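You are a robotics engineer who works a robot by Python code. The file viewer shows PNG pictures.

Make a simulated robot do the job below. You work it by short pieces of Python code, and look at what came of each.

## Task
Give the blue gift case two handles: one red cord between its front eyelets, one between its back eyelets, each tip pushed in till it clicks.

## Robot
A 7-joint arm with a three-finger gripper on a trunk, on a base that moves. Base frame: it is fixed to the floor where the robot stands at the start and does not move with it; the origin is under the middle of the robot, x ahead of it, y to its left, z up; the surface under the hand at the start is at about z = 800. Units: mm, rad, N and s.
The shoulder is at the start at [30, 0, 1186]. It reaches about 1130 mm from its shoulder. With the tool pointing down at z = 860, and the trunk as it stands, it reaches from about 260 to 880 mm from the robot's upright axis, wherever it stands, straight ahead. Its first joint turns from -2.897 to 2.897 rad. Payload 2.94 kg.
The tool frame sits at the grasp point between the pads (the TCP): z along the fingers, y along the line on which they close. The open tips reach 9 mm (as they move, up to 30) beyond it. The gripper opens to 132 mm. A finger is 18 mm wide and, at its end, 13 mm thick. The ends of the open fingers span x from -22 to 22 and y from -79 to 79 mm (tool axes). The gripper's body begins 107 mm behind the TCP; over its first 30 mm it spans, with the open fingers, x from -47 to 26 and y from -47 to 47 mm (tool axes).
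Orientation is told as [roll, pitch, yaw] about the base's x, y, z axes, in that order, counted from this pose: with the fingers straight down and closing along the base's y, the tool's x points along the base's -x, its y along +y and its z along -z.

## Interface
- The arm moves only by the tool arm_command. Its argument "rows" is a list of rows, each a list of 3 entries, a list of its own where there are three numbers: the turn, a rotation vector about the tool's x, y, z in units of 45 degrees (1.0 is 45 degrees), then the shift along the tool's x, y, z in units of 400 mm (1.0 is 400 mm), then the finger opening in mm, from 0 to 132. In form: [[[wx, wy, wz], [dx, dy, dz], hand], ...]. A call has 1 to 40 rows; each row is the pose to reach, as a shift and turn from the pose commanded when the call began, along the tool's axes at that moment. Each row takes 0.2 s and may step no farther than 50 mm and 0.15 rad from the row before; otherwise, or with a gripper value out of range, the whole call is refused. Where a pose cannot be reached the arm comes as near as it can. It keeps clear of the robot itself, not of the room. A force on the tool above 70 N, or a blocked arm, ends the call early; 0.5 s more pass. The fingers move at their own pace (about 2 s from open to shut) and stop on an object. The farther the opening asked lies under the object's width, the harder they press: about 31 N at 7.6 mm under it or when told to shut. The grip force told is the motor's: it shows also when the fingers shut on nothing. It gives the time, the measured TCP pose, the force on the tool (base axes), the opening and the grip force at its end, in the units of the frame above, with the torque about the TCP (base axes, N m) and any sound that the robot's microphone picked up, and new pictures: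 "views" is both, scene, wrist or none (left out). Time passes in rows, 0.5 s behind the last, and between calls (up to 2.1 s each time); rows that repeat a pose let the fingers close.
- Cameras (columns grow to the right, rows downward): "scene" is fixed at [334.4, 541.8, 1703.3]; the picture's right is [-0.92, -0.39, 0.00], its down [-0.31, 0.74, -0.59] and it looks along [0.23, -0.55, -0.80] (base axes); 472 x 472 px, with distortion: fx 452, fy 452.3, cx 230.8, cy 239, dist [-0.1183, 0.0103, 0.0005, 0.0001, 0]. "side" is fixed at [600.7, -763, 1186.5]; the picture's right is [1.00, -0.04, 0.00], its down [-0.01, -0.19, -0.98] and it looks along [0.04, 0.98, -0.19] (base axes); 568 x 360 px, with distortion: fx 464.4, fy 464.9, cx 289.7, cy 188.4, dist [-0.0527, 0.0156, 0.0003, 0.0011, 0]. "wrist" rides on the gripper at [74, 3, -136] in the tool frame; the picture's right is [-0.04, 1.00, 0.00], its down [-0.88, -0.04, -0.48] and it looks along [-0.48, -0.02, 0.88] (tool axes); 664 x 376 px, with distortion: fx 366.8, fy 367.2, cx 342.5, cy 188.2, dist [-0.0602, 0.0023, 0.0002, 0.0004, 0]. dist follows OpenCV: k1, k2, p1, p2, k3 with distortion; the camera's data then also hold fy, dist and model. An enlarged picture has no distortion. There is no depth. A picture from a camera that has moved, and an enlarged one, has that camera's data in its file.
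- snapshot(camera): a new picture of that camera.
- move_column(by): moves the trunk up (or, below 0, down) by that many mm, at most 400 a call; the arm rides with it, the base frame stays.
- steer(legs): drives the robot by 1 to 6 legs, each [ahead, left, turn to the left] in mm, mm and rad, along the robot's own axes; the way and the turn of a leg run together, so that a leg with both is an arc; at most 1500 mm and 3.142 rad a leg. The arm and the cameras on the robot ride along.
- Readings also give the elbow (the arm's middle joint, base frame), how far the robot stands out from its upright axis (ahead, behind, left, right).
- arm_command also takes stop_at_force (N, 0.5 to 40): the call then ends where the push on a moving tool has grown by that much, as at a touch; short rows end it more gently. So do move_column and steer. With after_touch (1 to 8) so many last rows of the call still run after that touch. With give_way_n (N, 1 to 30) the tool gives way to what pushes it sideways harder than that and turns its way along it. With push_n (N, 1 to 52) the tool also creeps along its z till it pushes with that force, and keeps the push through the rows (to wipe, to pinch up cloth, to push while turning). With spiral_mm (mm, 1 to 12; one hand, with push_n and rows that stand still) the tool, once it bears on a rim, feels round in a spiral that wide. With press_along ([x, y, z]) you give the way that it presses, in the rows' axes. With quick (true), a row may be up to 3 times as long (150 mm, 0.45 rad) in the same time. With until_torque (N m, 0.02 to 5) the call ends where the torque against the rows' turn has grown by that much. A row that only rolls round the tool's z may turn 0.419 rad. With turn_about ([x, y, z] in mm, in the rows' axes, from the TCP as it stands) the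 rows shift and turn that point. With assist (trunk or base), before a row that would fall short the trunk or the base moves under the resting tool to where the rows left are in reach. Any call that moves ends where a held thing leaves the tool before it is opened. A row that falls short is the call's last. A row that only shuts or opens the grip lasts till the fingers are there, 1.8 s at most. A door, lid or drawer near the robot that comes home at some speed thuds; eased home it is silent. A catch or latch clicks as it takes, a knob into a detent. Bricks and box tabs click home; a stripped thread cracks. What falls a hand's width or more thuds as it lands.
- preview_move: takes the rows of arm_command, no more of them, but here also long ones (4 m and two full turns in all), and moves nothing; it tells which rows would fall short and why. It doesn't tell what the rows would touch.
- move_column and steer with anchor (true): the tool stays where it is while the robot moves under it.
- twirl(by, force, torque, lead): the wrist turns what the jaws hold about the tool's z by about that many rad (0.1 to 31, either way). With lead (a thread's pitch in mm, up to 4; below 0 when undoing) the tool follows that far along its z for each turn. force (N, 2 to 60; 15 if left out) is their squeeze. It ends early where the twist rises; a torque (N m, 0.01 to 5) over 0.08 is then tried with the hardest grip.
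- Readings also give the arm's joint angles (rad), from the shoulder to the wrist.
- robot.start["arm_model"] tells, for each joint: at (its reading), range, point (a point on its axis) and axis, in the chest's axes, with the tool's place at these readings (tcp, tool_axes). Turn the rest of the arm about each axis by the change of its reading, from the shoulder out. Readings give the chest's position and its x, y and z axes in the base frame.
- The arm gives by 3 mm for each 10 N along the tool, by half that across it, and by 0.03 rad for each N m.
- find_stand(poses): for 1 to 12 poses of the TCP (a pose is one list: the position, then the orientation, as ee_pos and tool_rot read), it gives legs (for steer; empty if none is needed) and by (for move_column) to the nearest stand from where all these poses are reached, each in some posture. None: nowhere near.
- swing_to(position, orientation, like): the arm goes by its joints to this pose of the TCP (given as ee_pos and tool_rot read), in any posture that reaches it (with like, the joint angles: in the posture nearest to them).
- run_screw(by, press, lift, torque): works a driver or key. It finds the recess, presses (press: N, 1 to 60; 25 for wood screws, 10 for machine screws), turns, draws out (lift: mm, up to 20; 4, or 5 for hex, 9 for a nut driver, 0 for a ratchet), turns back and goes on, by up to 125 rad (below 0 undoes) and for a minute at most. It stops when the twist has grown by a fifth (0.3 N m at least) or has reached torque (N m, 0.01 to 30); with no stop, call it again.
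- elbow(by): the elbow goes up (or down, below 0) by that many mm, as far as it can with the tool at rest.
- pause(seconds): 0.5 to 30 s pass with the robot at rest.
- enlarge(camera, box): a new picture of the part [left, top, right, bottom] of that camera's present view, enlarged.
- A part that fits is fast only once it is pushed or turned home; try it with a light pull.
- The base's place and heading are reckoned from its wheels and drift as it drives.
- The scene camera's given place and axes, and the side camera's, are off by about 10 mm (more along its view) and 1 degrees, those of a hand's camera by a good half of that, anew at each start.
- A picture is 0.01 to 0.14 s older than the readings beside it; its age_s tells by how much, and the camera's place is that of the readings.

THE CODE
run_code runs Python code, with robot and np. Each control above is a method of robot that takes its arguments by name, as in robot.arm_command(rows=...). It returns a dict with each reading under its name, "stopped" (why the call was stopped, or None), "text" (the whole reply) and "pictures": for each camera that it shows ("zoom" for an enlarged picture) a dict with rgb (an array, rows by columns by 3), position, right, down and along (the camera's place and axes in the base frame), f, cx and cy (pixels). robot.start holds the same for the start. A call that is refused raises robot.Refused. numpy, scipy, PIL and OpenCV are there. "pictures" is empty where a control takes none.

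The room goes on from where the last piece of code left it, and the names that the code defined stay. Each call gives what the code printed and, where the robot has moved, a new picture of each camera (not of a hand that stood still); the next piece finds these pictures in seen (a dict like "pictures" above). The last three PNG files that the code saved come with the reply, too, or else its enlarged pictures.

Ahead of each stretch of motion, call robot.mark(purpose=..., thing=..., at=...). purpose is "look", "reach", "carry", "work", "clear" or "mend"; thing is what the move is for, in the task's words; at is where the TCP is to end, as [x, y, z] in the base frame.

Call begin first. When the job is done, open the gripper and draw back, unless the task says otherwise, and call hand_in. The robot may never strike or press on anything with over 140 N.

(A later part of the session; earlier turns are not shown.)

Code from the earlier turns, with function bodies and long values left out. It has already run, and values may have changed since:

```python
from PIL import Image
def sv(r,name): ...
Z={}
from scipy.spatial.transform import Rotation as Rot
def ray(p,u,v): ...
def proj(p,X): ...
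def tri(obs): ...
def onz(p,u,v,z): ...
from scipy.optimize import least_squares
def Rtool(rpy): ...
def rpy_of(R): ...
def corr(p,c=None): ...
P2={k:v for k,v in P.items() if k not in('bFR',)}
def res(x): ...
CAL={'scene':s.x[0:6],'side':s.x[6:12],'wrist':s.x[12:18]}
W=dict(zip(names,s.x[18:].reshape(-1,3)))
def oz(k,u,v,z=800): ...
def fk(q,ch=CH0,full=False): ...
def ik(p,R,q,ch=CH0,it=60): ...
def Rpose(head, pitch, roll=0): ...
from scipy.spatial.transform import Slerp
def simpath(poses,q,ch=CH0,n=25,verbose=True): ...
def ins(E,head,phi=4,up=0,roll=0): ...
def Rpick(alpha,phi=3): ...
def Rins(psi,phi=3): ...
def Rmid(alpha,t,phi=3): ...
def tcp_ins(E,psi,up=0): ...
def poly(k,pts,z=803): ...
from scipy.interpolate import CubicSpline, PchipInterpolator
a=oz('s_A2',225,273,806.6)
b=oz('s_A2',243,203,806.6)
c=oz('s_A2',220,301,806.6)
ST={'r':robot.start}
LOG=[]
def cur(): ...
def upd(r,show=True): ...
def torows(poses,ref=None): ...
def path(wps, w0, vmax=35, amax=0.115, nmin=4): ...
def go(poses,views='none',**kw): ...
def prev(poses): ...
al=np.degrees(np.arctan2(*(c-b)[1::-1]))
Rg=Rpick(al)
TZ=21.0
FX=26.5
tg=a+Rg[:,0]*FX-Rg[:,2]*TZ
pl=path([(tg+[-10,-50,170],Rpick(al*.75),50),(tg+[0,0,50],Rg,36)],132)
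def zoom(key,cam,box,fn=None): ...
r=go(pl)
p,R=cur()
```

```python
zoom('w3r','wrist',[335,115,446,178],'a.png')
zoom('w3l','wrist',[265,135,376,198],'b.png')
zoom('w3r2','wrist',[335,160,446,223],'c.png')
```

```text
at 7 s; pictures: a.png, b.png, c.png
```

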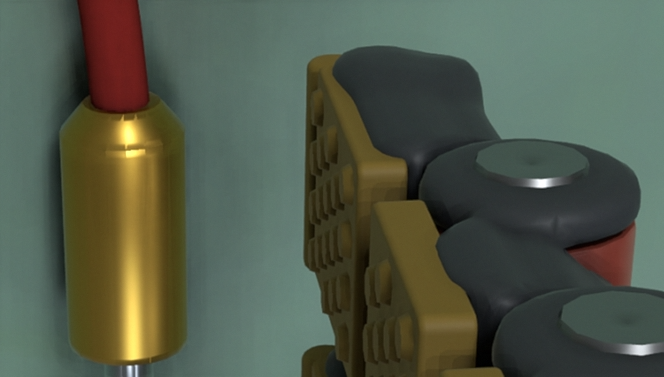

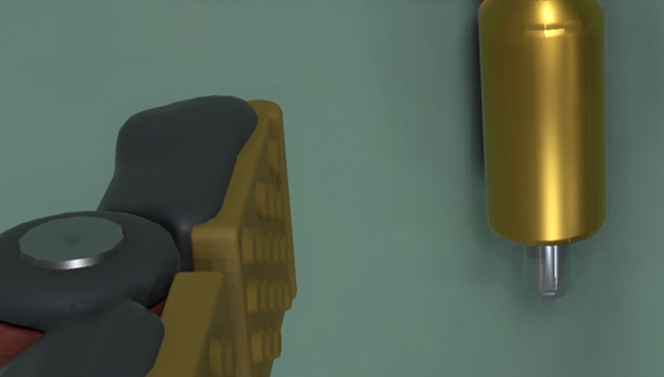

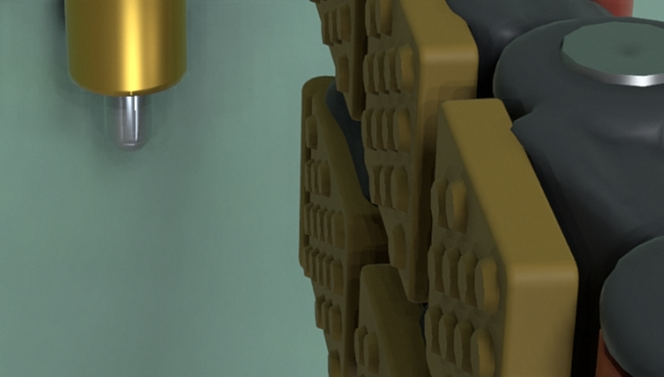

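```python
OBS={k:[(next(n for n in Z if Z[n] is p),u,v) for p,u,v in o] for k,o in P2.items()}
def add(k,*o): OBS.setdefault(k,[]).extend(o)
add('FL',('w2_box',479.7,196.5));add('FR',('w2_box',147,176.5));add('BL',('w2_box',474.7,305.8));add('BR',('w2_box',165.3,288))
add('cFL',('w2_box',611.5,142));add('cBL',('w2_box',586,359));add('cBR',('w2_box',60,329));add('bFL',('w2_box',604,19))
add('A1sl',('w2_cord',110,232));add('A1pin',('w2_cord',81,241.5));add('B2sl',('w2_cord',207,347));add('X',('w2_cord',227,176));add('A2sl',('w2_cord',537,87))
add('A2face',('s3',280.5,358),('w3r',128.5,340),('w2_cord',559,81.5))
add('A2rear',('s3',298.5,288.8),('w3r',120,103),('d3',266,301),('w2_cord',514,95))
add('A2pin',('s3',275.3,387.4),('w3l',548,299),('w2_cord',571,77.5))
# tool-fixed points: (view,u,v,x,side,state)
TOBS=[('w3r',307,53,22,1,36),('w3r',304,272,4,1,36),('w3r2',302,75,-4,1,36),('w3r2',300,272,-22,1,36),('w3l',282,98,9,-1,36),('w3l',297,302,-9,-1,36),
('d3',252,225,22,1,36),('d3',326,209,9,-1,36),('d3',312,195,-9,-1,36),('s3',197,271,-9,-1,36),('s3',212,221,9,-1,36)]
def bundle(verbose=True):
    global CAL,W,TIPZ,FY
    names=list(OBS);poses=sorted({tuple(Z[o[0]]['tcp'][0]) for k in OBS for o in OBS[k] if 'tcp' in Z[o[0]]}|{tuple(Z[o[0]]['tcp'][0]) for o in TOBS})
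    nP=len(poses)+1
    def unpack(x):
        return {'scene':x[0:6],'side':x[6:12],'wrist':x[12:18]},x[18:21],x[21:21+6*nP].reshape(-1,6),dict(zip(names,x[21+6*nP:].reshape(-1,3)))
    def res(x):
        c,g,dp,X=unpack(x);r=[];C={};TP={}
        def cam(n):
            if n not in C:
                p=Z[n];q=corr(p,c[p['cam']])
                if 'tcp' in p: d=dp[poses.index(tuple(p['tcp'][0]))+1];o=p['tcp'][0]
                else: d=dp[0];o=np.array([0,0,1147.])
                D=Rot.from_rotvec(d[3:]).as_matrix()
                if 'tcp' in p: TP[n]=(o+d[:3],D@p['tcp'][1])
                if p['cam']=='wrist':
                    q['position']=o+d[:3]+D@(q['position']-o)
                    for a_ in('right','down','along'): q[a_]=D@q[a_]
                C[n]=q
            return C[n]
        for k in names:
            for n,u,v in OBS[k]:
                q=cam(n);sg=(0.8 if k in('FL','FR','BL','BR') else 2.0)*max(1,q['f']/1300)
                r+=list((proj(q,X[k])-[u,v])/sg)
        for n,u,v,tx,sd,stt in TOBS:
            q=cam(n);p,R=TP[n]
            r+=list((proj(q,p+R@np.array([tx,sd*g[1]+g[2],g[0]]))-[u,v])/(4 if q['cam']=='wrist' else 2))
        r+=[(g[0]-29)/1.5,(g[1]-18.4)/1,g[2]/0.3]
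        for k,s in(('scene',1),('side',1),('wrist',.55)):
            r+=list(c[k][:3]/(np.array([6,6,10])*s))+list(c[k][3:]/(0.011*s))
        r+=list(dp[0]/[2,2,.7,.002,.002,.005])+list((dp[1:]/[.7,.7,.7,.002,.002,.002]).ravel())
        top=[X[k][2] for k in('FL','FR','BL','BR','cFL','cFR','cBL','cBR')]
        r+=list((top-np.mean(top))/1.)
        tb=[X[k][2]-6.6 for k in names if k[0] in'AB' and k[1] in'12']+[X[k][2] for k in('bFL','d1a','d2a')]
        r+=list((tb-np.mean(tb))/1.); r.append((np.mean(tb)-800)/5)
        return np.array(r)
    x0=np.r_[CAL['scene'],CAL['side'],CAL['wrist'],29,18.4,0,np.zeros(6*nP),np.concatenate([W[k] if k in W else tri([(corr(Z[n]),u,v) for n,u,v in OBS[k]])[0] for k in names])]
    s=least_squares(res,x0,x_scale=np.r_[np.tile([1,1,1,.001,.001,.001],3),1,1,1,np.tile([1,1,1,.001,.001,.001],nP),np.ones(3*len(names))],loss='soft_l1',f_scale=2,max_nfev=25)
    CAL,g,dp,X=unpack(s.x);W.update(X)
    print('cost',s.cost,len(s.fun),'tip z, half gap, y0',g)
    for k,c in CAL.items(): print(k,c[:3],np.degrees(c[3:]).round(2).tolist())
    for d,pp in zip(dp,['start']+poses): print(np.array(pp),d[:3],np.degrees(d[3:]).round(2).tolist())
    if verbose:
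        for k in names: print(k,W[k])
    return s
s=bundle()
p,R=cur()
for k in('A2face','A2rear','A2pin'): print(k,R.T@(W[k]-p))
```

```text
cost 24.099171414121482 228 tip z, half gap, y0 [28.7 18.2  0.1]
scene [ 3.  -1.1  2.8] [-0.87, 0.01, 0.84]
side [-1.3  5.1  2.7] [0.52, -0.19, -0.21]
wrist [-4.8 -1.7 -2.6] [0.4, -0.18, -0.56]
start [-0.3 -0.1  0.2] [-0.04, -0.05, -0.04]
[ 606.4   85.2 1146.8] [-0.   0.4  0. ] [0.02, 0.02, 0.04]
[656.  365.9 878.4] [ 0.1 -0.3 -0.1] [-0.02, 0.01, -0.01]
FL [878.   34.1 915.3]
FR [ 860.6 -134.4  915.2]
BL [957.9  26.  915.1]
BR [ 940.1 -142.6  915.3]
cFL [844.7 101.7 914.6]
cFR [ 815.3 -194.   914.4]
cBL [1003.3   86.1  914.7]
cBR [ 972.6 -210.6  914.4]
bFL [845.4 102.3 801.2]
A1pin [752.6  68.1 807.7]
A1sl [745.1  88.6 807.8]
A2sl [647.3 377.5 807.7]
B1pin [520.7 180.7 807.7]
B1sl [543.  181.4 807.6]
B2sl [848.4 166.5 807.5]
X [705.7 174.5 804.5]
d1a [557.8  13.7 801.1]
d2a [946.8 264.8 801.2]
d2top [945.5 267.3 873.8]
A2face [644.2 389.5 808.1]
A2rear [652.2 364.2 807.3]
A2pin [641.6 398.7 807.9]
A2face [-22.3   4.3  71.6]
A2rear [ 4.2  4.  70.9]
A2pin [-31.9   4.2  72.2]
at 7 s; pictures: none, as the robot has not moved
```

```python
def hd(v): return np.degrees(np.arctan2(v[1],v[0]))
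al=hd(W['A2pin']-W['A2rear']);print(al)
Rg=Rpick(al,2)
dirv=np.array([np.cos(np.radians(al)),np.sin(np.radians(al)),0])
face=W['A2face'].copy()
tg=face+Rg[:,0]*26.5-Rg[:,2]*22;tg[2]=829.8
print(tg)
def descend(tg,Rg,w0,w1,hs=None):
    p0,Ra=cur();H=p0[2]-tg[2];sl=Slerp([0,1],Rot.from_matrix([Ra,Rg]));out=[]
    hs=list(np.linspace(H,6,max(2,int(np.ceil((H-6)/5))+1))[1:])+[4,2.5,1.5,.7,0]
    for h in hs:
        f=min(1,(H-h)/max(H-18,1));f=f*f*(3-2*f)
        p=p0*(1-f)+tg*f;p[2]=tg[2]+h
        out.append((p,sl(f).as_matrix(),w1))
    return out
robot.mark(purpose='reach',thing='tip of the upper red cord',at=tg.tolist())
r=go(descend(tg,Rg,36,23),stop_at_force=2.5)
zoom('w4','wrist',[290,120,420,240],'a.png')
zoom('d4','side',[250,215,345,275],'b.png')
zoom('s4','scene',[80,345,160,425],'c.png')
```

```text
107.19597425049186
[652.3 363.5 829.8]
{'stopped': "stopped in row 14: the force on the tool changed by as much as was asked; the commanded pose now lies on the row's line, as far along as the tool got", 'time_s': 11.6, 'ee_pos': [651.9, 362.6, 830.2], 'tool_rot': [-0.001, -0.039, 1.875], 'contact_force': [1.0, 0.7, 1.1], 'wrist_torque': [-0.03, 0.0, -0.01], 'width': 22.7, 'grip_force': 0.1} q [-35.  33.  34.  78.   4.  33. -76.]
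["joints allow a turn about the tool's z of: [4.189, -1.571]", "stopped in row 14: the force on the tool changed by as much as was asked; the commanded pose now lies on the row's line, as far along as the tool got"]
at 12 s; pictures: scene, wrist, side, a.png, b.png, c.png
```

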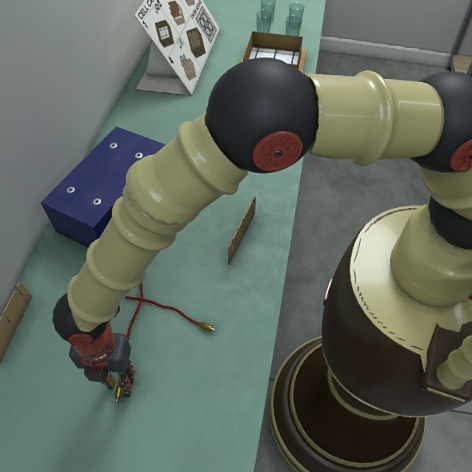

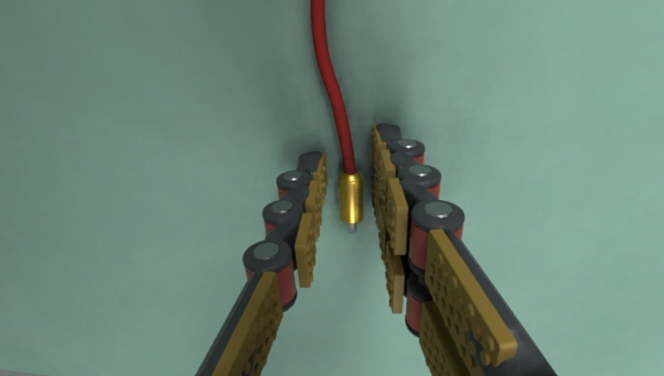

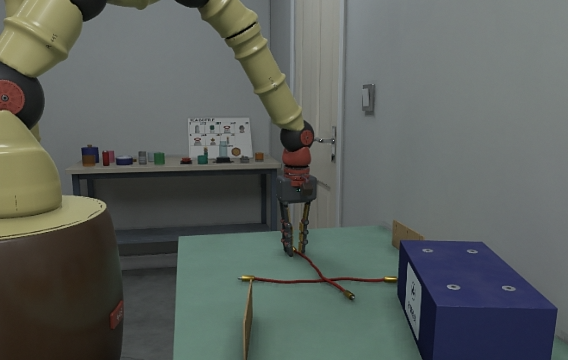

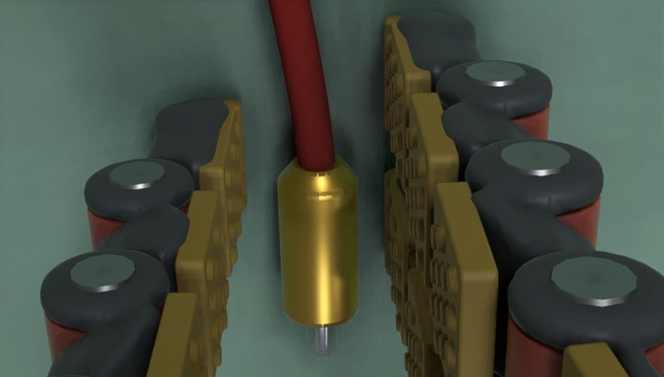

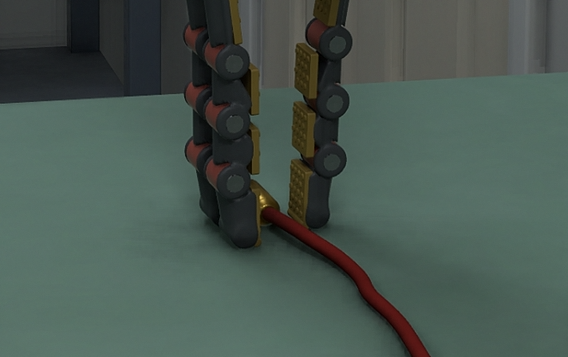

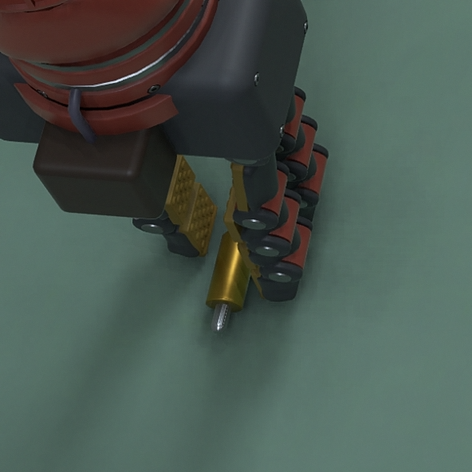

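```python
def tool_pt(k,u,v,zt):
    q=corr(Z[k]);p,R=Z[k]['tcp'];o,d=ray(q,u,v);o=R.T@(o-p);d=R.T@d
    return o+d*(zt-o[2])/d[2]
def tproj(k,t):
    p,R=Z[k]['tcp'];return proj(corr(Z[k]),p+R@np.array(t,float))
p,R=cur()
for nm,(u,v) in dict(face=(320.5,308),rear=(316,166),pin=(321.5,353)).items(): print(nm,R.T@(oz('w4',u,v,807.8)-p))
print([R.T@(W[k]-p) for k in('A2face','A2rear')])
for t in([22,11.3,28],[9,-11.3,28],[-9,-11.3,28],[-22,11.3,28]): print(t,tproj('w4',t),tproj('s4',t),tproj('d4',t))
```

```text
face [-27.2  -2.4  23.5]
rear [-0.5 -2.5 22.4]
pin [-36.5  -2.5  23.8]
[array([-27.1,  -0.7,  23.2]), array([-0.5, -0.8, 22.9])]
[22, 11.3, 28] [403.7  11. ] [289.7 175.2] [260.5 245.8]
[9, -11.3, 28] [257.   96.7] [220.3 205.4] [300.2 229.4]
[-9, -11.3, 28] [262.7 199.7] [208.3 254.9] [285.5 215. ]
[-22, 11.3, 28] [401.5 264.9] [262.2 296.5] [226.  210.3]
at 12 s; pictures: none, as the robot has not moved
```

```python
np.set_printoptions(precision=2,suppress=True)
for k in('w2_box','w2_cord','w3','w3r','w3l','w4'):
    p,R=Z[k]['tcp'];q=Z[k]
    print(k,R.T@(q['position']-p),(R.T@q['right']).round(4).tolist(),(R.T@q['along']).round(4).tolist(),q['f'],q['cx'],q['cy'])
r=robot.snapshot(camera='wrist');print(r.keys());print(r['text'])
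```

```text
w2_box [  74.6     3.31 -136.09] [-0.0434, 0.9991, -0.0009] [-0.4761, -0.0199, 0.8792] 956.7 548.8 -69.9
w2_cord [  74.6     3.31 -136.09] [-0.0434, 0.9991, -0.0009] [-0.4761, -0.0199, 0.8792] 700.3 88.0 274.6
w3 [  73.69    5.66 -136.11] [-0.0446, 0.999, 0.0013] [-0.4738, -0.0223, 0.8804] 1271.7 288.0 272.9
w3r [  73.69    5.66 -136.11] [-0.0446, 0.999, 0.0013] [-0.4738, -0.0223, 0.8804] 2175.5 45.2 437.0
w3l [  73.69    5.66 -136.11] [-0.0446, 0.999, 0.0013] [-0.4738, -0.0223, 0.8804] 2185.5 463.7 317.9
w4 [  73.36    2.85 -136.17] [-0.0441, 0.999, 0.0014] [-0.4757, -0.0221, 0.8794] 1148.0 292.6 214.2
dict_keys(['stopped', 'text', 'taken', 'pictures'])
taken
at 12 s; pictures: none, as the robot has not moved
```

```python
def orth(q):
    M=np.array([q['right'],q['down'],q['along']],float).T;U,_,Vt=np.linalg.svd(M);return U@Vt
q=robot.start['pictures']['wrist'];Rs=Rtool(robot.start['tool_rot'])
MP=Rs.T@(q['position']-np.array(robot.start['ee_pos']));MR=Rs.T@orth(q);print(MP,MR.T.round(4).tolist())
def tcp_from(q):
    R=orth(q)@MR.T;return np.array(q['position'])-R@MP,R
def refresh():
    q=robot.snapshot(camera='wrist')['pictures']['wrist'];ST['pose']=tcp_from(q);return ST['pose']
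def cur():
    if ST.get('pose') is None: refresh()
    return ST['pose']
_upd=upd
def upd(r,show=True):
    ST['pose']=None;return _upd(r,show)
def zoom(key,cam,box,fn=None):
    r=robot.enlarge(camera=cam,box=[int(round(x)) for x in box]);p=r['pictures']['zoom'];p['cam']=cam
    if cam=='wrist':
        t=tcp_from(p)
        if ST.get('pose') is None or np.linalg.norm(t[0]-ST['pose'][0])>0.15: ST['pose']=t
    p['tcp']=cur();Z[key]=p
    if fn: Image.fromarray(p['rgb']).save(fn)
    return p
for ks in(['w2_box','w2_cord','d2_hand'],['w3','w3r','w3l','w3r2','d3','s3'],['w4','d4','s4']):
    t=tcp_from(Z[ks[0]]);print(t[0],Z[ks[0]]['tcp'][0])
    for k in ks: Z[k]['tcp']=t
print(refresh()[0])
add('A2face',('w4',320.5,308),('s4',225,302));add('A2rear',('w4',316,166),('d4',267,212));add('A2pin',('w4',321.5,353),('s4',219,330))
s=bundle(False)
p,R=cur();print([R.T@(W[k]-p) for k in('A2face','A2rear','A2pin')])
for t in([22,11.3,28],[9,-11.3,28],[-9,-11.3,28],[-22,11.3,28]): print(t,tproj('w4',t),tproj('s4',t),tproj('d4',t))
for k in('FL','FR','BL','BR'): print(k,W[k])
```

```text
[  74.25    3.76 -136.61] [[-0.0427, 0.9991, -0.0008], [-0.8782, -0.0379, -0.4768], [-0.4764, -0.0197, 0.879]]
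[ 606.     84.72 1146.25] [ 606.4   85.2 1146.8]
[654.51 365.64 877.7 ] [656.  365.9 878.4]
[652.91 363.73 829.73] [651.9 362.6 830.2]
[652.91 363.73 829.73]
cost 25.48370947075918 246 tip z, half gap, y0 [28.59 18.22  0.03]
scene [2.89 0.04 4.23] [-0.85, 0.01, 0.84]
side [-1.45  5.1   4.79] [0.49, -0.21, -0.22]
wrist [-3.09 -1.8  -1.95] [0.45, -0.28, -0.58]
start [-0.26 -0.21  0.15] [-0.04, -0.05, -0.05]
[ 606.     84.72 1146.25] [-0.09  0.21 -0.04] [0.0, 0.03, 0.04]
[652.91 363.73 829.73] [-0.64 -0.17  0.09] [0.0, 0.01, 0.0]
[654.51 365.64 877.7 ] [ 0.9   0.01 -0.13] [-0.01, 0.0, -0.0]
[array([-26.28,   1.08,  22.97]), array([ 0.09,  1.02, 22.65]), array([-35.76,   0.97,  23.55])]
[22, 11.3, 28] [385.37  15.96] [285.01 176.41] [263.97 245.01]
[9, -11.3, 28] [239.45 101.33] [215.36 206.55] [303.71 228.54]
[-9, -11.3, 28] [245.86 204.11] [203.21 256.13] [289.   214.21]
[-22, 11.3, 28] [384.91 269.11] [257.14 297.95] [229.5  209.55]
FL [877.29  34.87 914.86]
FR [ 859.95 -133.45  914.89]
BL [957.01  26.76 914.67]
BR [ 939.28 -141.64  914.97]
at 12 s; pictures: none, as the robot has not moved
```

```python
def grip(w,n=3,views='none'):
    return upd(robot.arm_command(rows=[[[0,0,0],[0,0,0],w]]*n,views=views))
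r=grip(3,2)
zoom('w5','wrist',[290,120,420,240],'a.png')
zoom('s5','scene',[80,345,160,425],'b.png')
print(cur()[0])
```

```text
{'stopped': None, 'time_s': 13.1, 'ee_pos': [652.2, 362.7, 830.2], 'tool_rot': [-0.001, -0.039, 1.875], 'contact_force': [-0.1, 0.3, 0.3], 'wrist_torque': [0.0, 0.0, 0.0], 'width': 12.9, 'grip_force': 25.0} q [-35.  33.  34.  78.   4.  33. -76.]
['mean force: [0.21, 0.08, 0.24]', "joints allow a turn about the tool's z of: [4.189, -1.571]"]
[653.26 363.87 829.76]
at 13 s; pictures: scene, wrist, side, a.png, b.png
```

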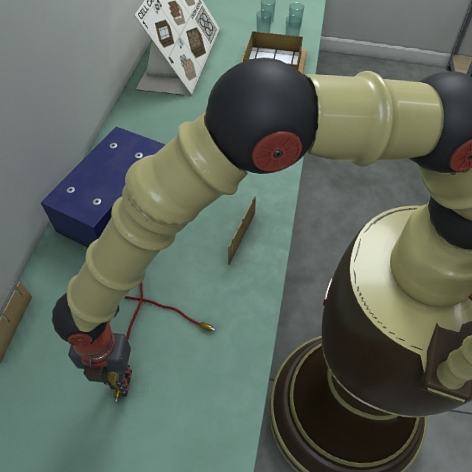

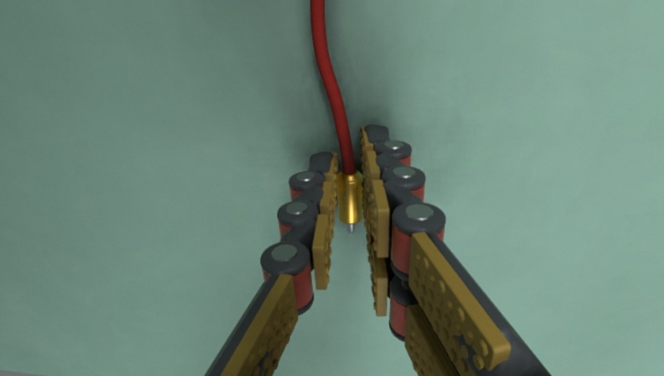

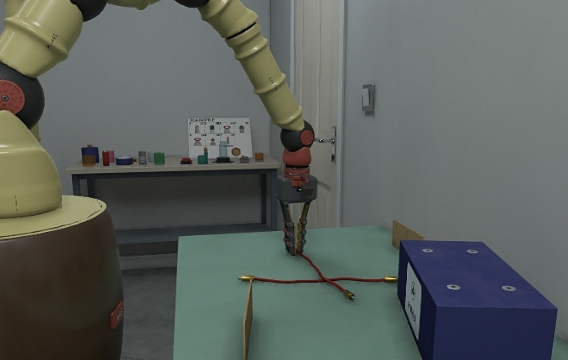

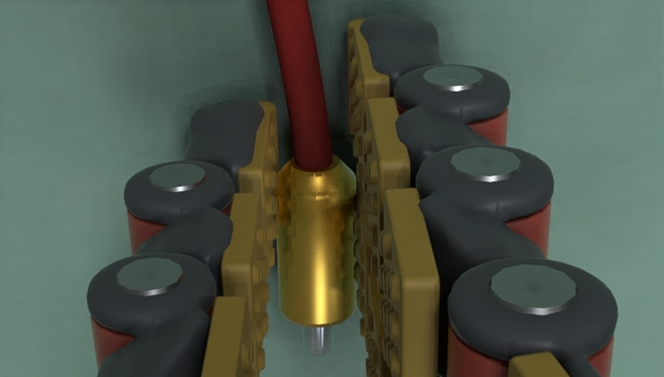

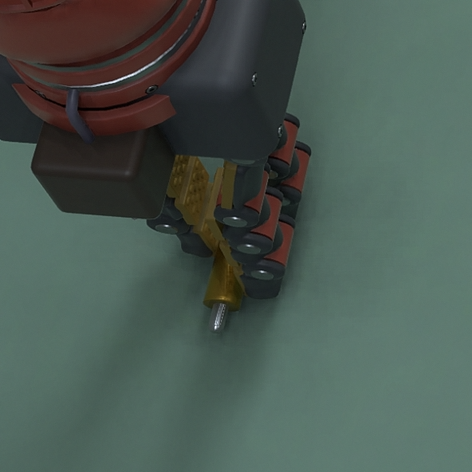

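```python
PIN=np.array([-35.8,0.3,23.8]);PHI=2.2
def at_eye(E,psi,h,pin=None,phi=None):
    R=Rins(psi,PHI if phi is None else phi);return W[E]+[0,0,h]-R@(PIN if pin is None else pin),R
PSI=-68
pe,Re=at_eye('FL',PSI,14)
pl=path([([668,350,870],Rmid(107.5,.04,PHI),3),([760,265,960],Rmid(109,.4,PHI),3),([845,125,1000],Rmid(111,.88,PHI),3),(pe+[-2,5,14],Re,3),(pe,Re,3)],3,vmax=26,amax=0.09)
prev(pl);print(pe)
robot.mark(purpose='carry',thing='first tip of the red cord to the front left eyelet',at=pe.tolist())
r=go(pl)
def look_eye(tag,E,third='side'):
    X=W[E]+[0,0,6]
    q=robot.snapshot(camera='wrist')['pictures']['wrist'];q['cam']='wrist';u,v=proj(corr(q),X)
    zoom('w'+tag,'wrist',[u-55,v-36,u+56,v+27],'a.png')
    q=dict(robot.start['pictures']['side'],cam='side');u,v=proj(corr(q),X)
    zoom('d'+tag,'side',[u-47,v-38,u+48,v+22],'b.png')
    q=dict(robot.start['pictures']['scene'],cam='scene');u,v=proj(corr(q),X)
    zoom('s'+tag,'scene',[u-39,v-39,u+40,v+40],'c.png')
    p,R=cur();print('tcp',p,'pin-eye',p+R@PIN-W[E])
    for k in('w','d','s'): print(k,'eye',proj(corr(Z[k+tag]),W[E]),'pin',tproj(k+tag,PIN))
look_eye('6','FL')
```

```text
23 every row is in reach
[869.18  55.76 965.54]
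{'stopped': None, 'time_s': 18.2, 'ee_pos': [866.4, 52.8, 966.9], 'tool_rot': [-0.045, 1.531, 1.908], 'contact_force': [-0.3, -0.2, 0.4], 'wrist_torque': [0.02, -0.04, -0.01], 'width': 12.9, 'grip_force': 25.2} q [-26.  55.  29.  61. -85.  91. -35.]
["joints allow a turn about the tool's z of: [3.84, -2.443]"]
tcp [867.33  55.5  965.76] pin-eye [-1.83 -0.19 14.19]
w eye [329.89 259.85] pin [345.16 140.38]
d eye [277.89 245.48] pin [274.88 201.24]
s eye [241.28 243.36] pin [236.45 220.87]
at 19 s; pictures: scene, wrist, side, a.png, b.png, c.png
```

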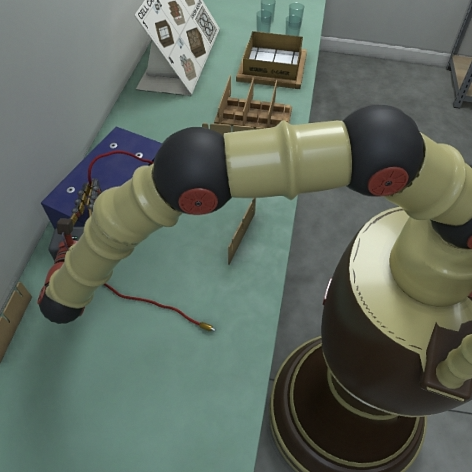

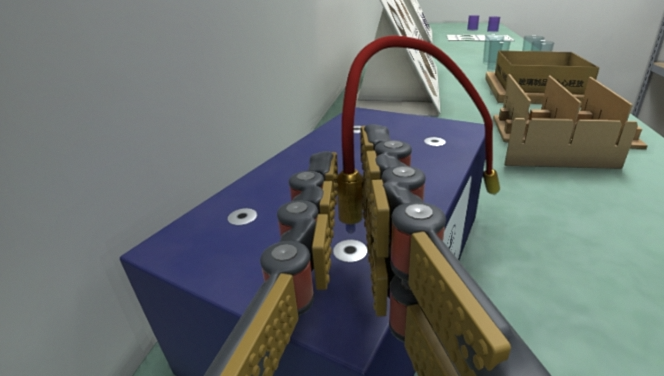

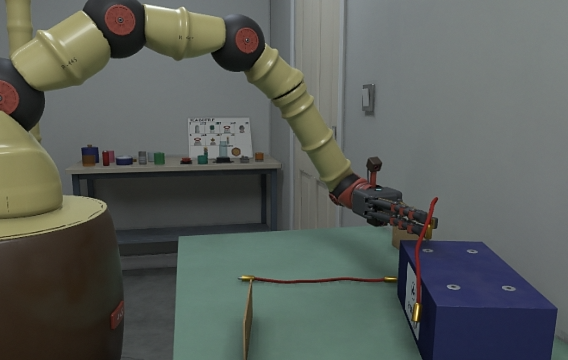

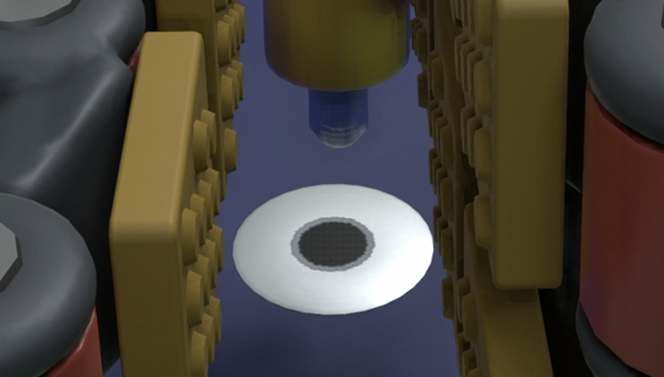

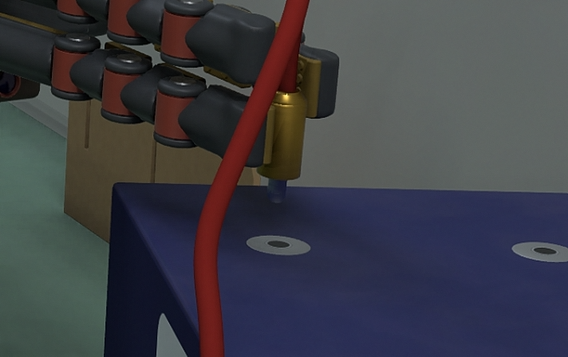

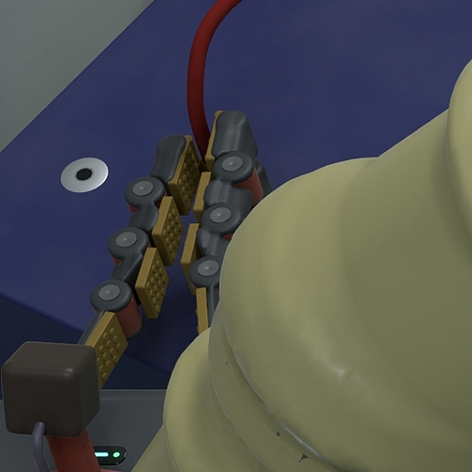

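```python
def T(*o): return tri([(corr(Z[k]),u,v) for k,u,v in o])
e,ee=T(('w6',333,247),('d6',278.5,245));pc,pe_=T(('w6',338,119),('d6',277.3,194.5))
print(e,ee,pc,pe_,'pin centre - eye',pc-e)
fc,_=T(('w6',337,50),('d6',279.5,175));print('face',fc,_, 'axis',pc-fc)
zoom('w6b','wrist',[420,130,560,210],'a.png')
zoom('d6b','side',[350,190,510,350],'b.png')
zoom('s6b','scene',[70,120,200,250],'c.png')
```

```text
[877.25  33.82 915.44] [0.2, 0.2] [876.09  34.63 931.21] [0.0, 0.0] pin centre - eye [-1.16  0.81 15.77]
face [876.22  33.62 937.81] [0.2, 0.2] axis [-0.13  1.01 -6.61]
at 20 s; pictures: a.png, b.png, c.png
```

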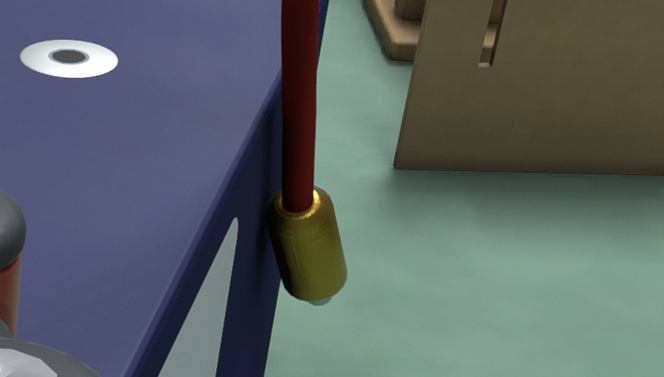

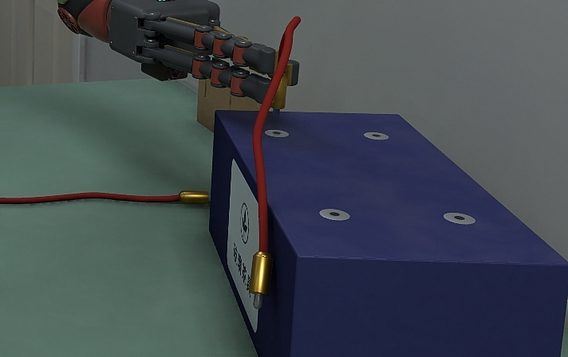

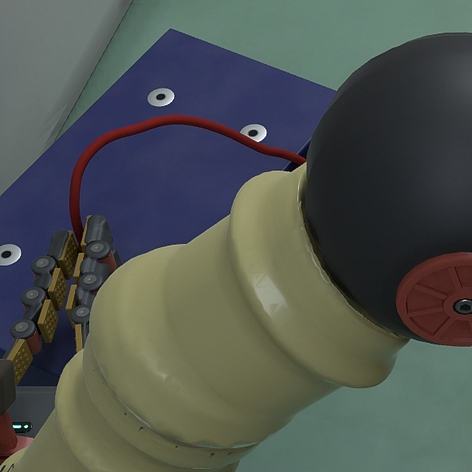

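```python
print('rear',T(('w6b',298,205),('d6b',263,254)))
print('face',T(('w6b',315,277),('d6b',259,291)))
print('pin',T(('w6b',319,298),('d6b',257.5,308)))
def redline(p,minarea=30):
    im=p['rgb'].astype(float);m=(im[...,0]>1.9*im[...,1])&(im[...,0]>1.9*im[...,2])&(im[...,0]>45)
    return m
wq=robot.snapshot(camera='wrist')['pictures']['wrist'];wq['cam']='wrist';wq['tcp']=cur();Z['w6f']=wq
m=redline(Z['d6b']);vs,us=np.nonzero(m);sel=us>240;us,vs=us[sel],vs[sel]
for u,v in[(348,140),(352,85),(365,55),(395,41),(430,48),(460,73),(480,102),(490,130),(489,165)]:
    o,d=ray(corr(wq),u,v);ts=np.linspace(120,420,301);q=corr(Z['d6b'])
    pr=np.array([proj(q,o+d*t) for t in ts]);ds=np.array([np.min((us-a)**2+(vs-b)**2) for a,b in pr])
    ok=np.where(ds<1.5)[0]
    print((u,v),(o+d*ts[ok[0]],o+d*ts[ok[-1]]) if len(ok) else None)
```

```text
rear (array([ 814.45, -134.44,  888.52]), [0.6, 0.6])
face (array([ 809.15, -145.14,  867.57]), [0.1, 0.1])
pin (array([ 807.06, -151.56,  859.04]), [0.5, 0.5])
(348, 140) (array([875.91,  36.42, 982.06]), array([880.11,  26.19, 977.4 ]))
(352, 85) (array([ 876.46,   28.33, 1004.84]), array([ 879.99,   19.32, 1002.33]))
(365, 55) (array([ 875.79,   12.63, 1014.81]), array([ 878.39,    5.21, 1013.38]))
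(395, 41) (array([ 867.13,   -7.58, 1018.21]), array([ 869.68,  -17.13, 1016.73]))
(430, 48) (array([ 853.95,  -32.14, 1011.34]), array([ 856.3 ,  -45.75, 1009.05]))
(460, 73) (array([839.14, -59.16, 992.74]), array([840.38, -72.75, 989.65]))
(480, 102) (array([825.54, -74.96, 970.97]), array([825.96, -88.37, 966.96]))
(490, 130) (array([816.3 , -94.77, 944.8 ]), array([ 816.16, -125.69,  933.26]))
(489, 165) (array([ 812.18, -127.18,  901.05]), array([ 811.92, -142.53,  893.74]))
at 20 s; pictures: none, as the robot has not moved
```

```python
p,R=cur();PIN=R.T@(pc-[0,0,2.75]-p);print(PIN);W['FL']=e.copy()
PSI=-82
wps=[]
for f in(.5,1):
    pe,Re=at_eye('FL',-68+(PSI+68)*f,13-9.5*f);wps.append((pe,Re,3))
pl=path(wps,3,amax=0.05);prev(pl)
robot.mark(purpose='carry',thing='first tip of the red cord to the front left eyelet',at=pe.tolist())
r=go(pl)
look_eye('7','FL')
```

```text
[-35.21   0.44  22.78]
8 every row is in reach
{'stopped': None, 'time_s': 22.2, 'ee_pos': [874.3, 54.8, 956.9], 'tool_rot': [0.086, 1.535, 1.796], 'contact_force': [-1.5, -0.3, 0.5], 'wrist_torque': [0.02, 0.0, 0.02], 'width': 12.9, 'grip_force': 25.5} q [-25.  68.  21.  47. -76. 100. -43.]
["joints allow a turn about the tool's z of: [4.014, -2.269]"]
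tcp [873.99  55.5  956.11] pin-eye [-0.82  0.25  4.71]
w eye [327.04 271.15] pin [334.64 231.3 ]
d eye [278.98 244.75] pin [276.97 229.78]
s eye [242.76 246.41] pin [241.21 239.7 ]
at 23 s; pictures: scene, wrist, side, a.png, b.png, c.png
```

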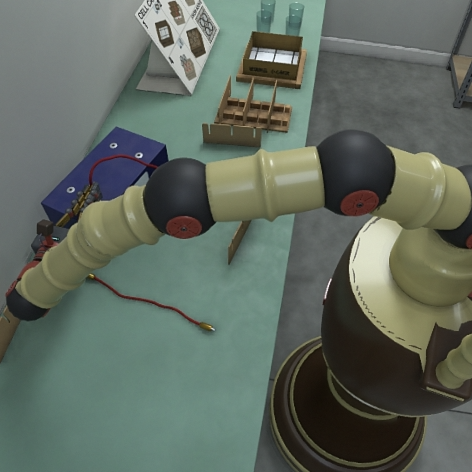

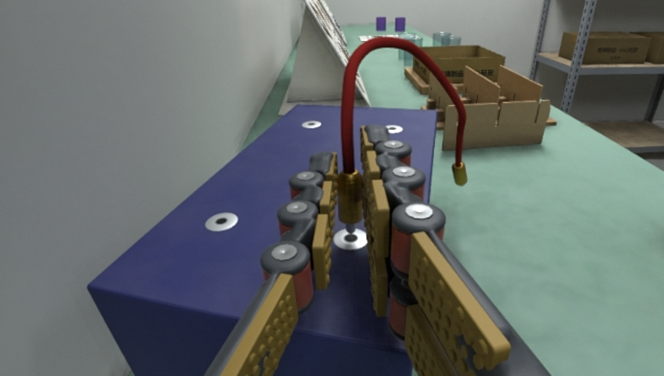

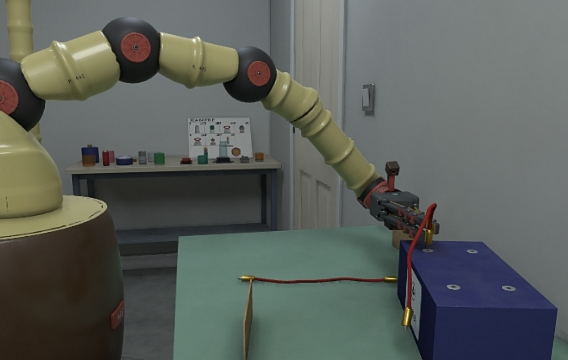

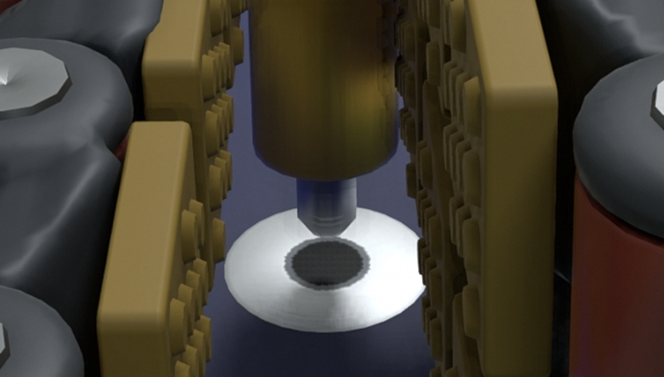

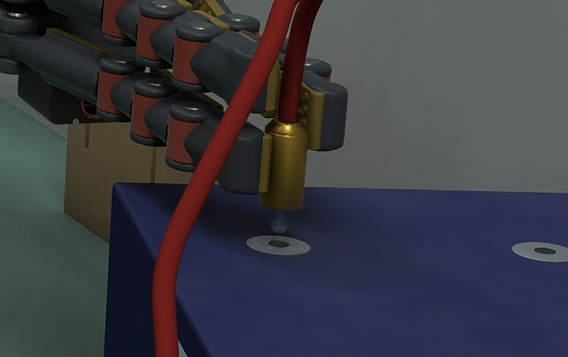

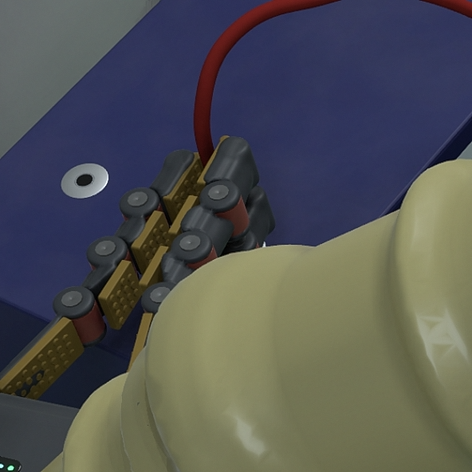

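```python
e,ee=T(('w7',327.5,263),('d7',278.7,244));pt,pe_=T(('w7',327,226),('d7',280,232.5))
print(e,ee,pt,pe_,pt-e)
p,R=cur();print(R.T@(pt-p),R.T@(e-p))
im=Image.fromarray(Z['d7']['rgb']).crop((230,190,330,265)).resize((800,600),Image.BICUBIC)
im=Image.fromarray(np.clip(np.array(im).astype(float)*1.8,0,255).astype('uint8'));im.save('a.png')
im=Image.fromarray(Z['w7']['rgb']).crop((227,150,427,340)).resize((800,760),Image.BICUBIC);im.save('b.png')
```

```text
[877.12  33.33 915.9 ] [0.2, 0.2] [877.15  32.89 919.71] [0.1, 0.1] [ 0.02 -0.44  3.81]
[-35.6   -0.1   24.06] [-39.42  -0.15  23.75]
at 23 s; pictures: a.png, b.png
```

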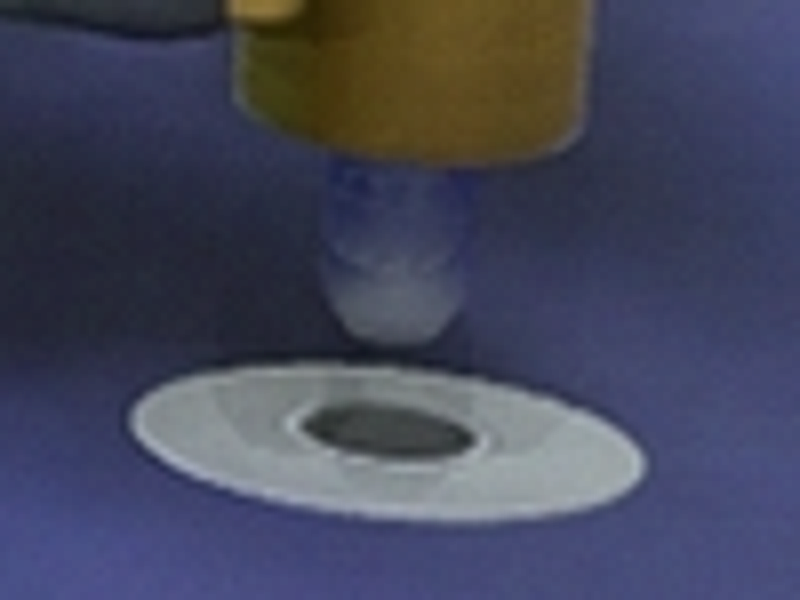

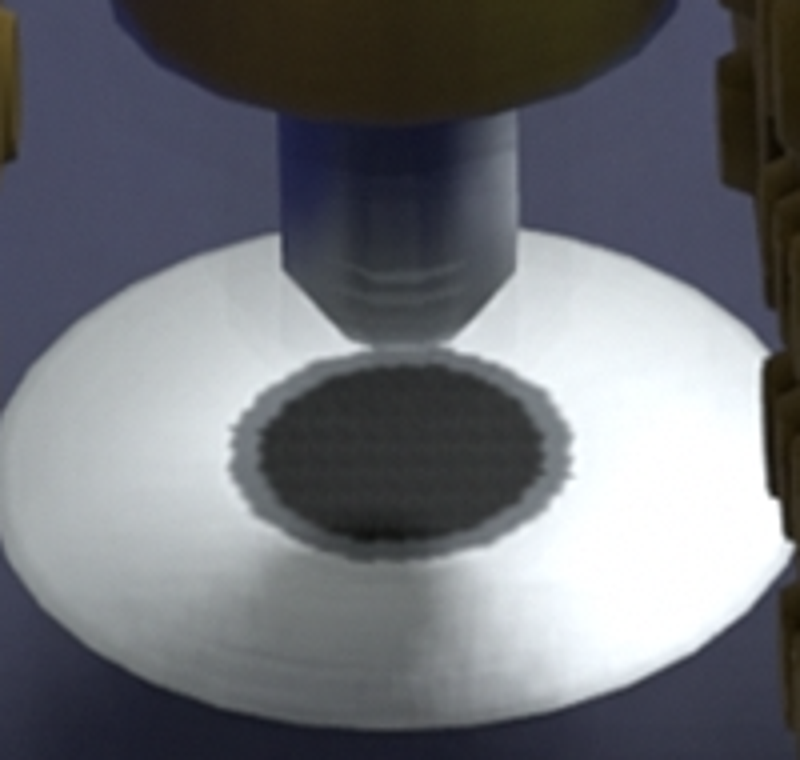

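```python
def push(dxy,steps,force,w=3):
    p,R=cur();out=[]
    for i,s_ in enumerate(steps): out.append((p+np.array([dxy[0],dxy[1],-s_]),R,w))
    return go(out,stop_at_force=force)
p,R=cur()
robot.mark(purpose='work',thing='push the first tip into the front left eyelet',at=(p+[0,0,-13.5]).tolist())
r=push([0,0.3],[1.5,3,4.5,6,7.5,9,10,11,12,13,14,15,16,17],20)
print(r['text'])
look_eye('8','FL')
```

```text
{'stopped': None, 'time_s': 26.2, 'ee_pos': [873.4, 56.7, 943.8], 'tool_rot': [0.052, 1.544, 1.761], 'contact_force': [-0.8, -0.6, 10.3], 'wrist_torque': [-0.24, 0.0, -0.02], 'width': 12.9, 'grip_force': 24.8} q [-25.  70.  20.  45. -76. 101. -43.]
["joints allow a turn about the tool's z of: [4.014, -2.269]", 'heard: snap']
time_s: 26.2
ee_pos: [873.4, 56.7, 943.8]
tool_rot: [0.052, 1.544, 1.761]
contact_force: [-0.8, -0.6, 10.3]
wrist_torque: [-0.24, 0.0, -0.02]
width: 12.9
grip_force: 24.8
joint angles: [-0.433, 1.225, 0.349, 0.787, -1.335, 1.758, -0.75]
elbow: [544.6, 185.3, 1220.2]
joints allow a turn about the tool's z of: [4.014, -2.269]
trunk travel left (down, up): [-250.0, 290.0]
robot x, y, heading: [120.9, -1.8, 0.006]
stands out: [786.0, 287.0, 371.0, 270.0]
chest position: [125.5, 3.5, 1185.3]
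chest axes: [[1.0, 0.0034, -0.0051], [-0.0034, 1.0, -0.0033], [0.0051, 0.0033, 1.0]]
heard: snap
tcp [873.61  55.44 943.31] pin-eye [-1.05 -0.11 -7.9 ]
w eye [332.53 271.4 ] pin [346.81 344.91]
d eye [278.98 244.75] pin [274.19 269.58]
s eye [242.76 246.41] pin [250.12 259.78]
at 26 s; pictures: scene, wrist, side, a.png, b.png, c.png
```

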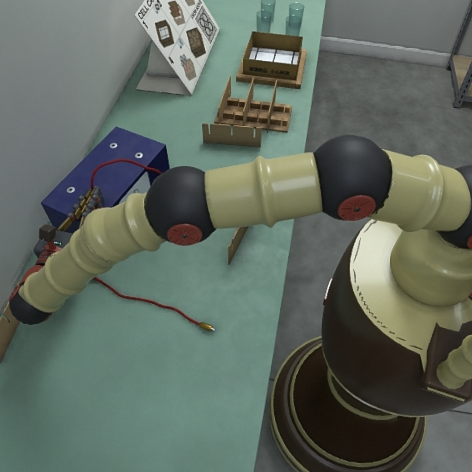

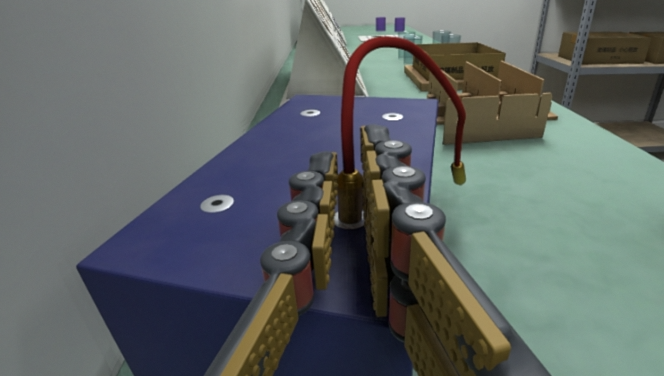

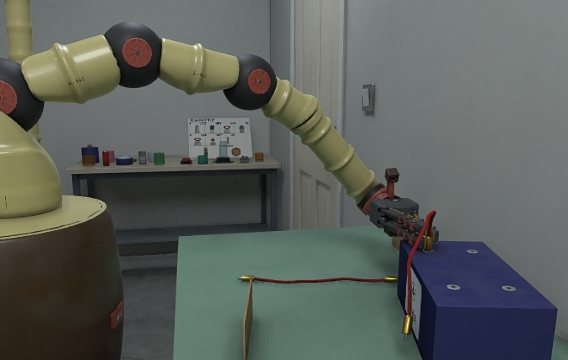

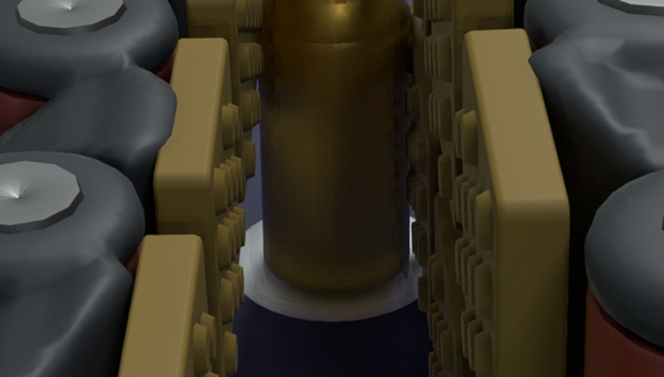

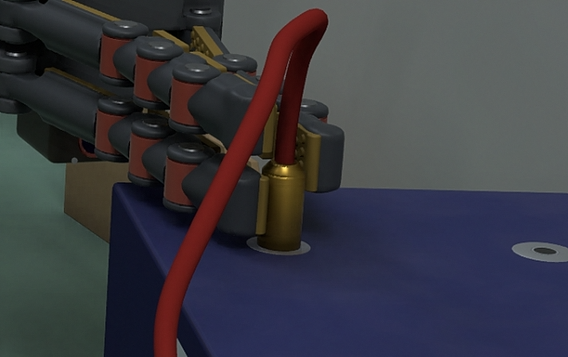

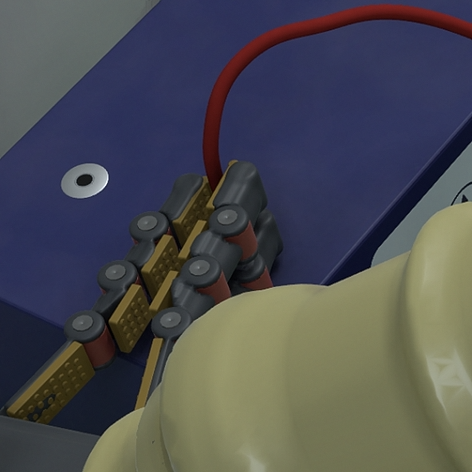

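```python
def vmove(steps,w=3,**kw):
    p,R=cur();return go([(p+[0,0,s_],R,w) for s_ in steps],**kw)
p,R=cur()
robot.mark(purpose='work',thing='light pull on the first tip to check it',at=(p+[0,0,1]).tolist())
r=vmove([2,4,5.2,6,6,6])
print(cur()[0])
q=dict(robot.start['pictures']['side'],cam='side');u,v=proj(corr(q),W['FL']+[0,0,6])
zoom('d9','side',[u-47,v-38,u+48,v+22],'b.png')
```

```text
{'stopped': None, 'time_s': 27.5, 'ee_pos': [873.4, 56.4, 944.1], 'tool_rot': [0.096, 1.533, 1.807], 'contact_force': [1.3, -1.2, -5.8], 'wrist_torque': [0.14, -0.07, 0.04], 'width': 12.9, 'grip_force': 24.8} q [-25.  69.  21.  46. -76. 100. -43.]
['mean force: [0.89, -0.57, -5.59]', "joints allow a turn about the tool's z of: [4.014, -2.269]"]
[874.2   55.79 942.86]
at 28 s; pictures: scene, wrist, side, b.png
```

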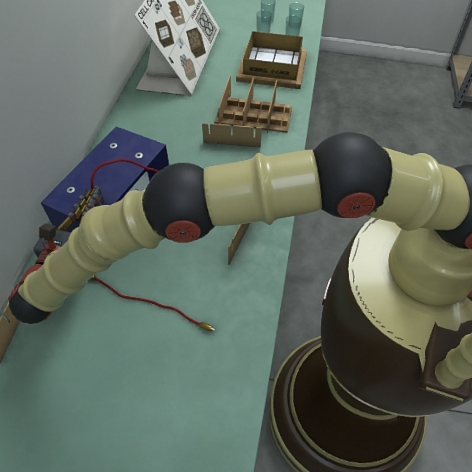

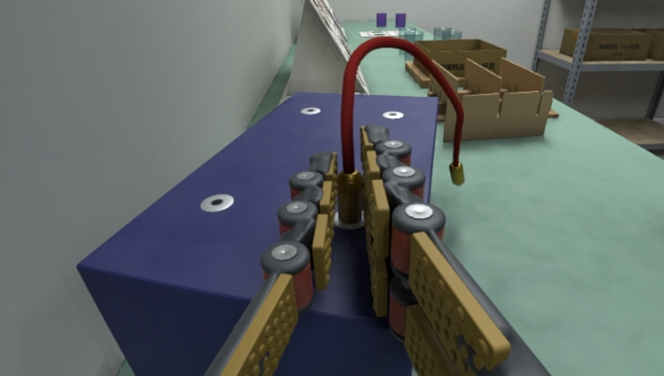

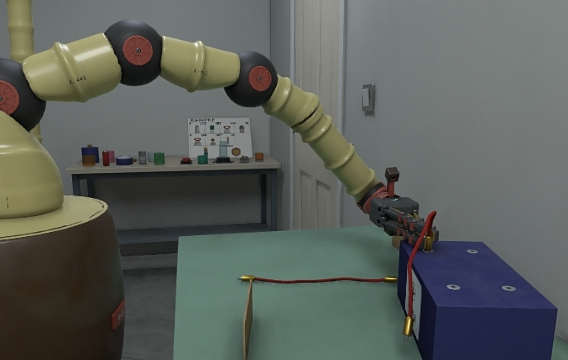

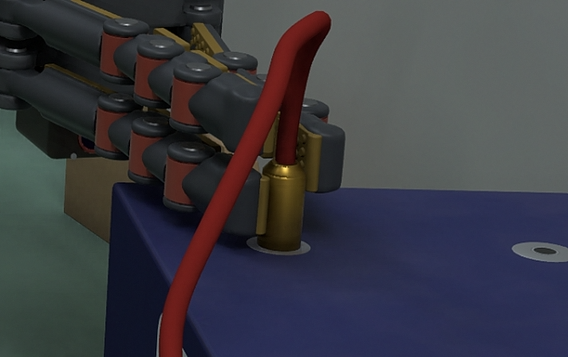

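```python
zoom('w9b','wrist',[390,130,530,210],'a.png')
zoom('d9b','side',[350,200,510,360],'b.png')
zoom('s9b','scene',[70,120,200,250],'c.png')
```

```text
at 28 s; pictures: a.png, b.png, c.png
```

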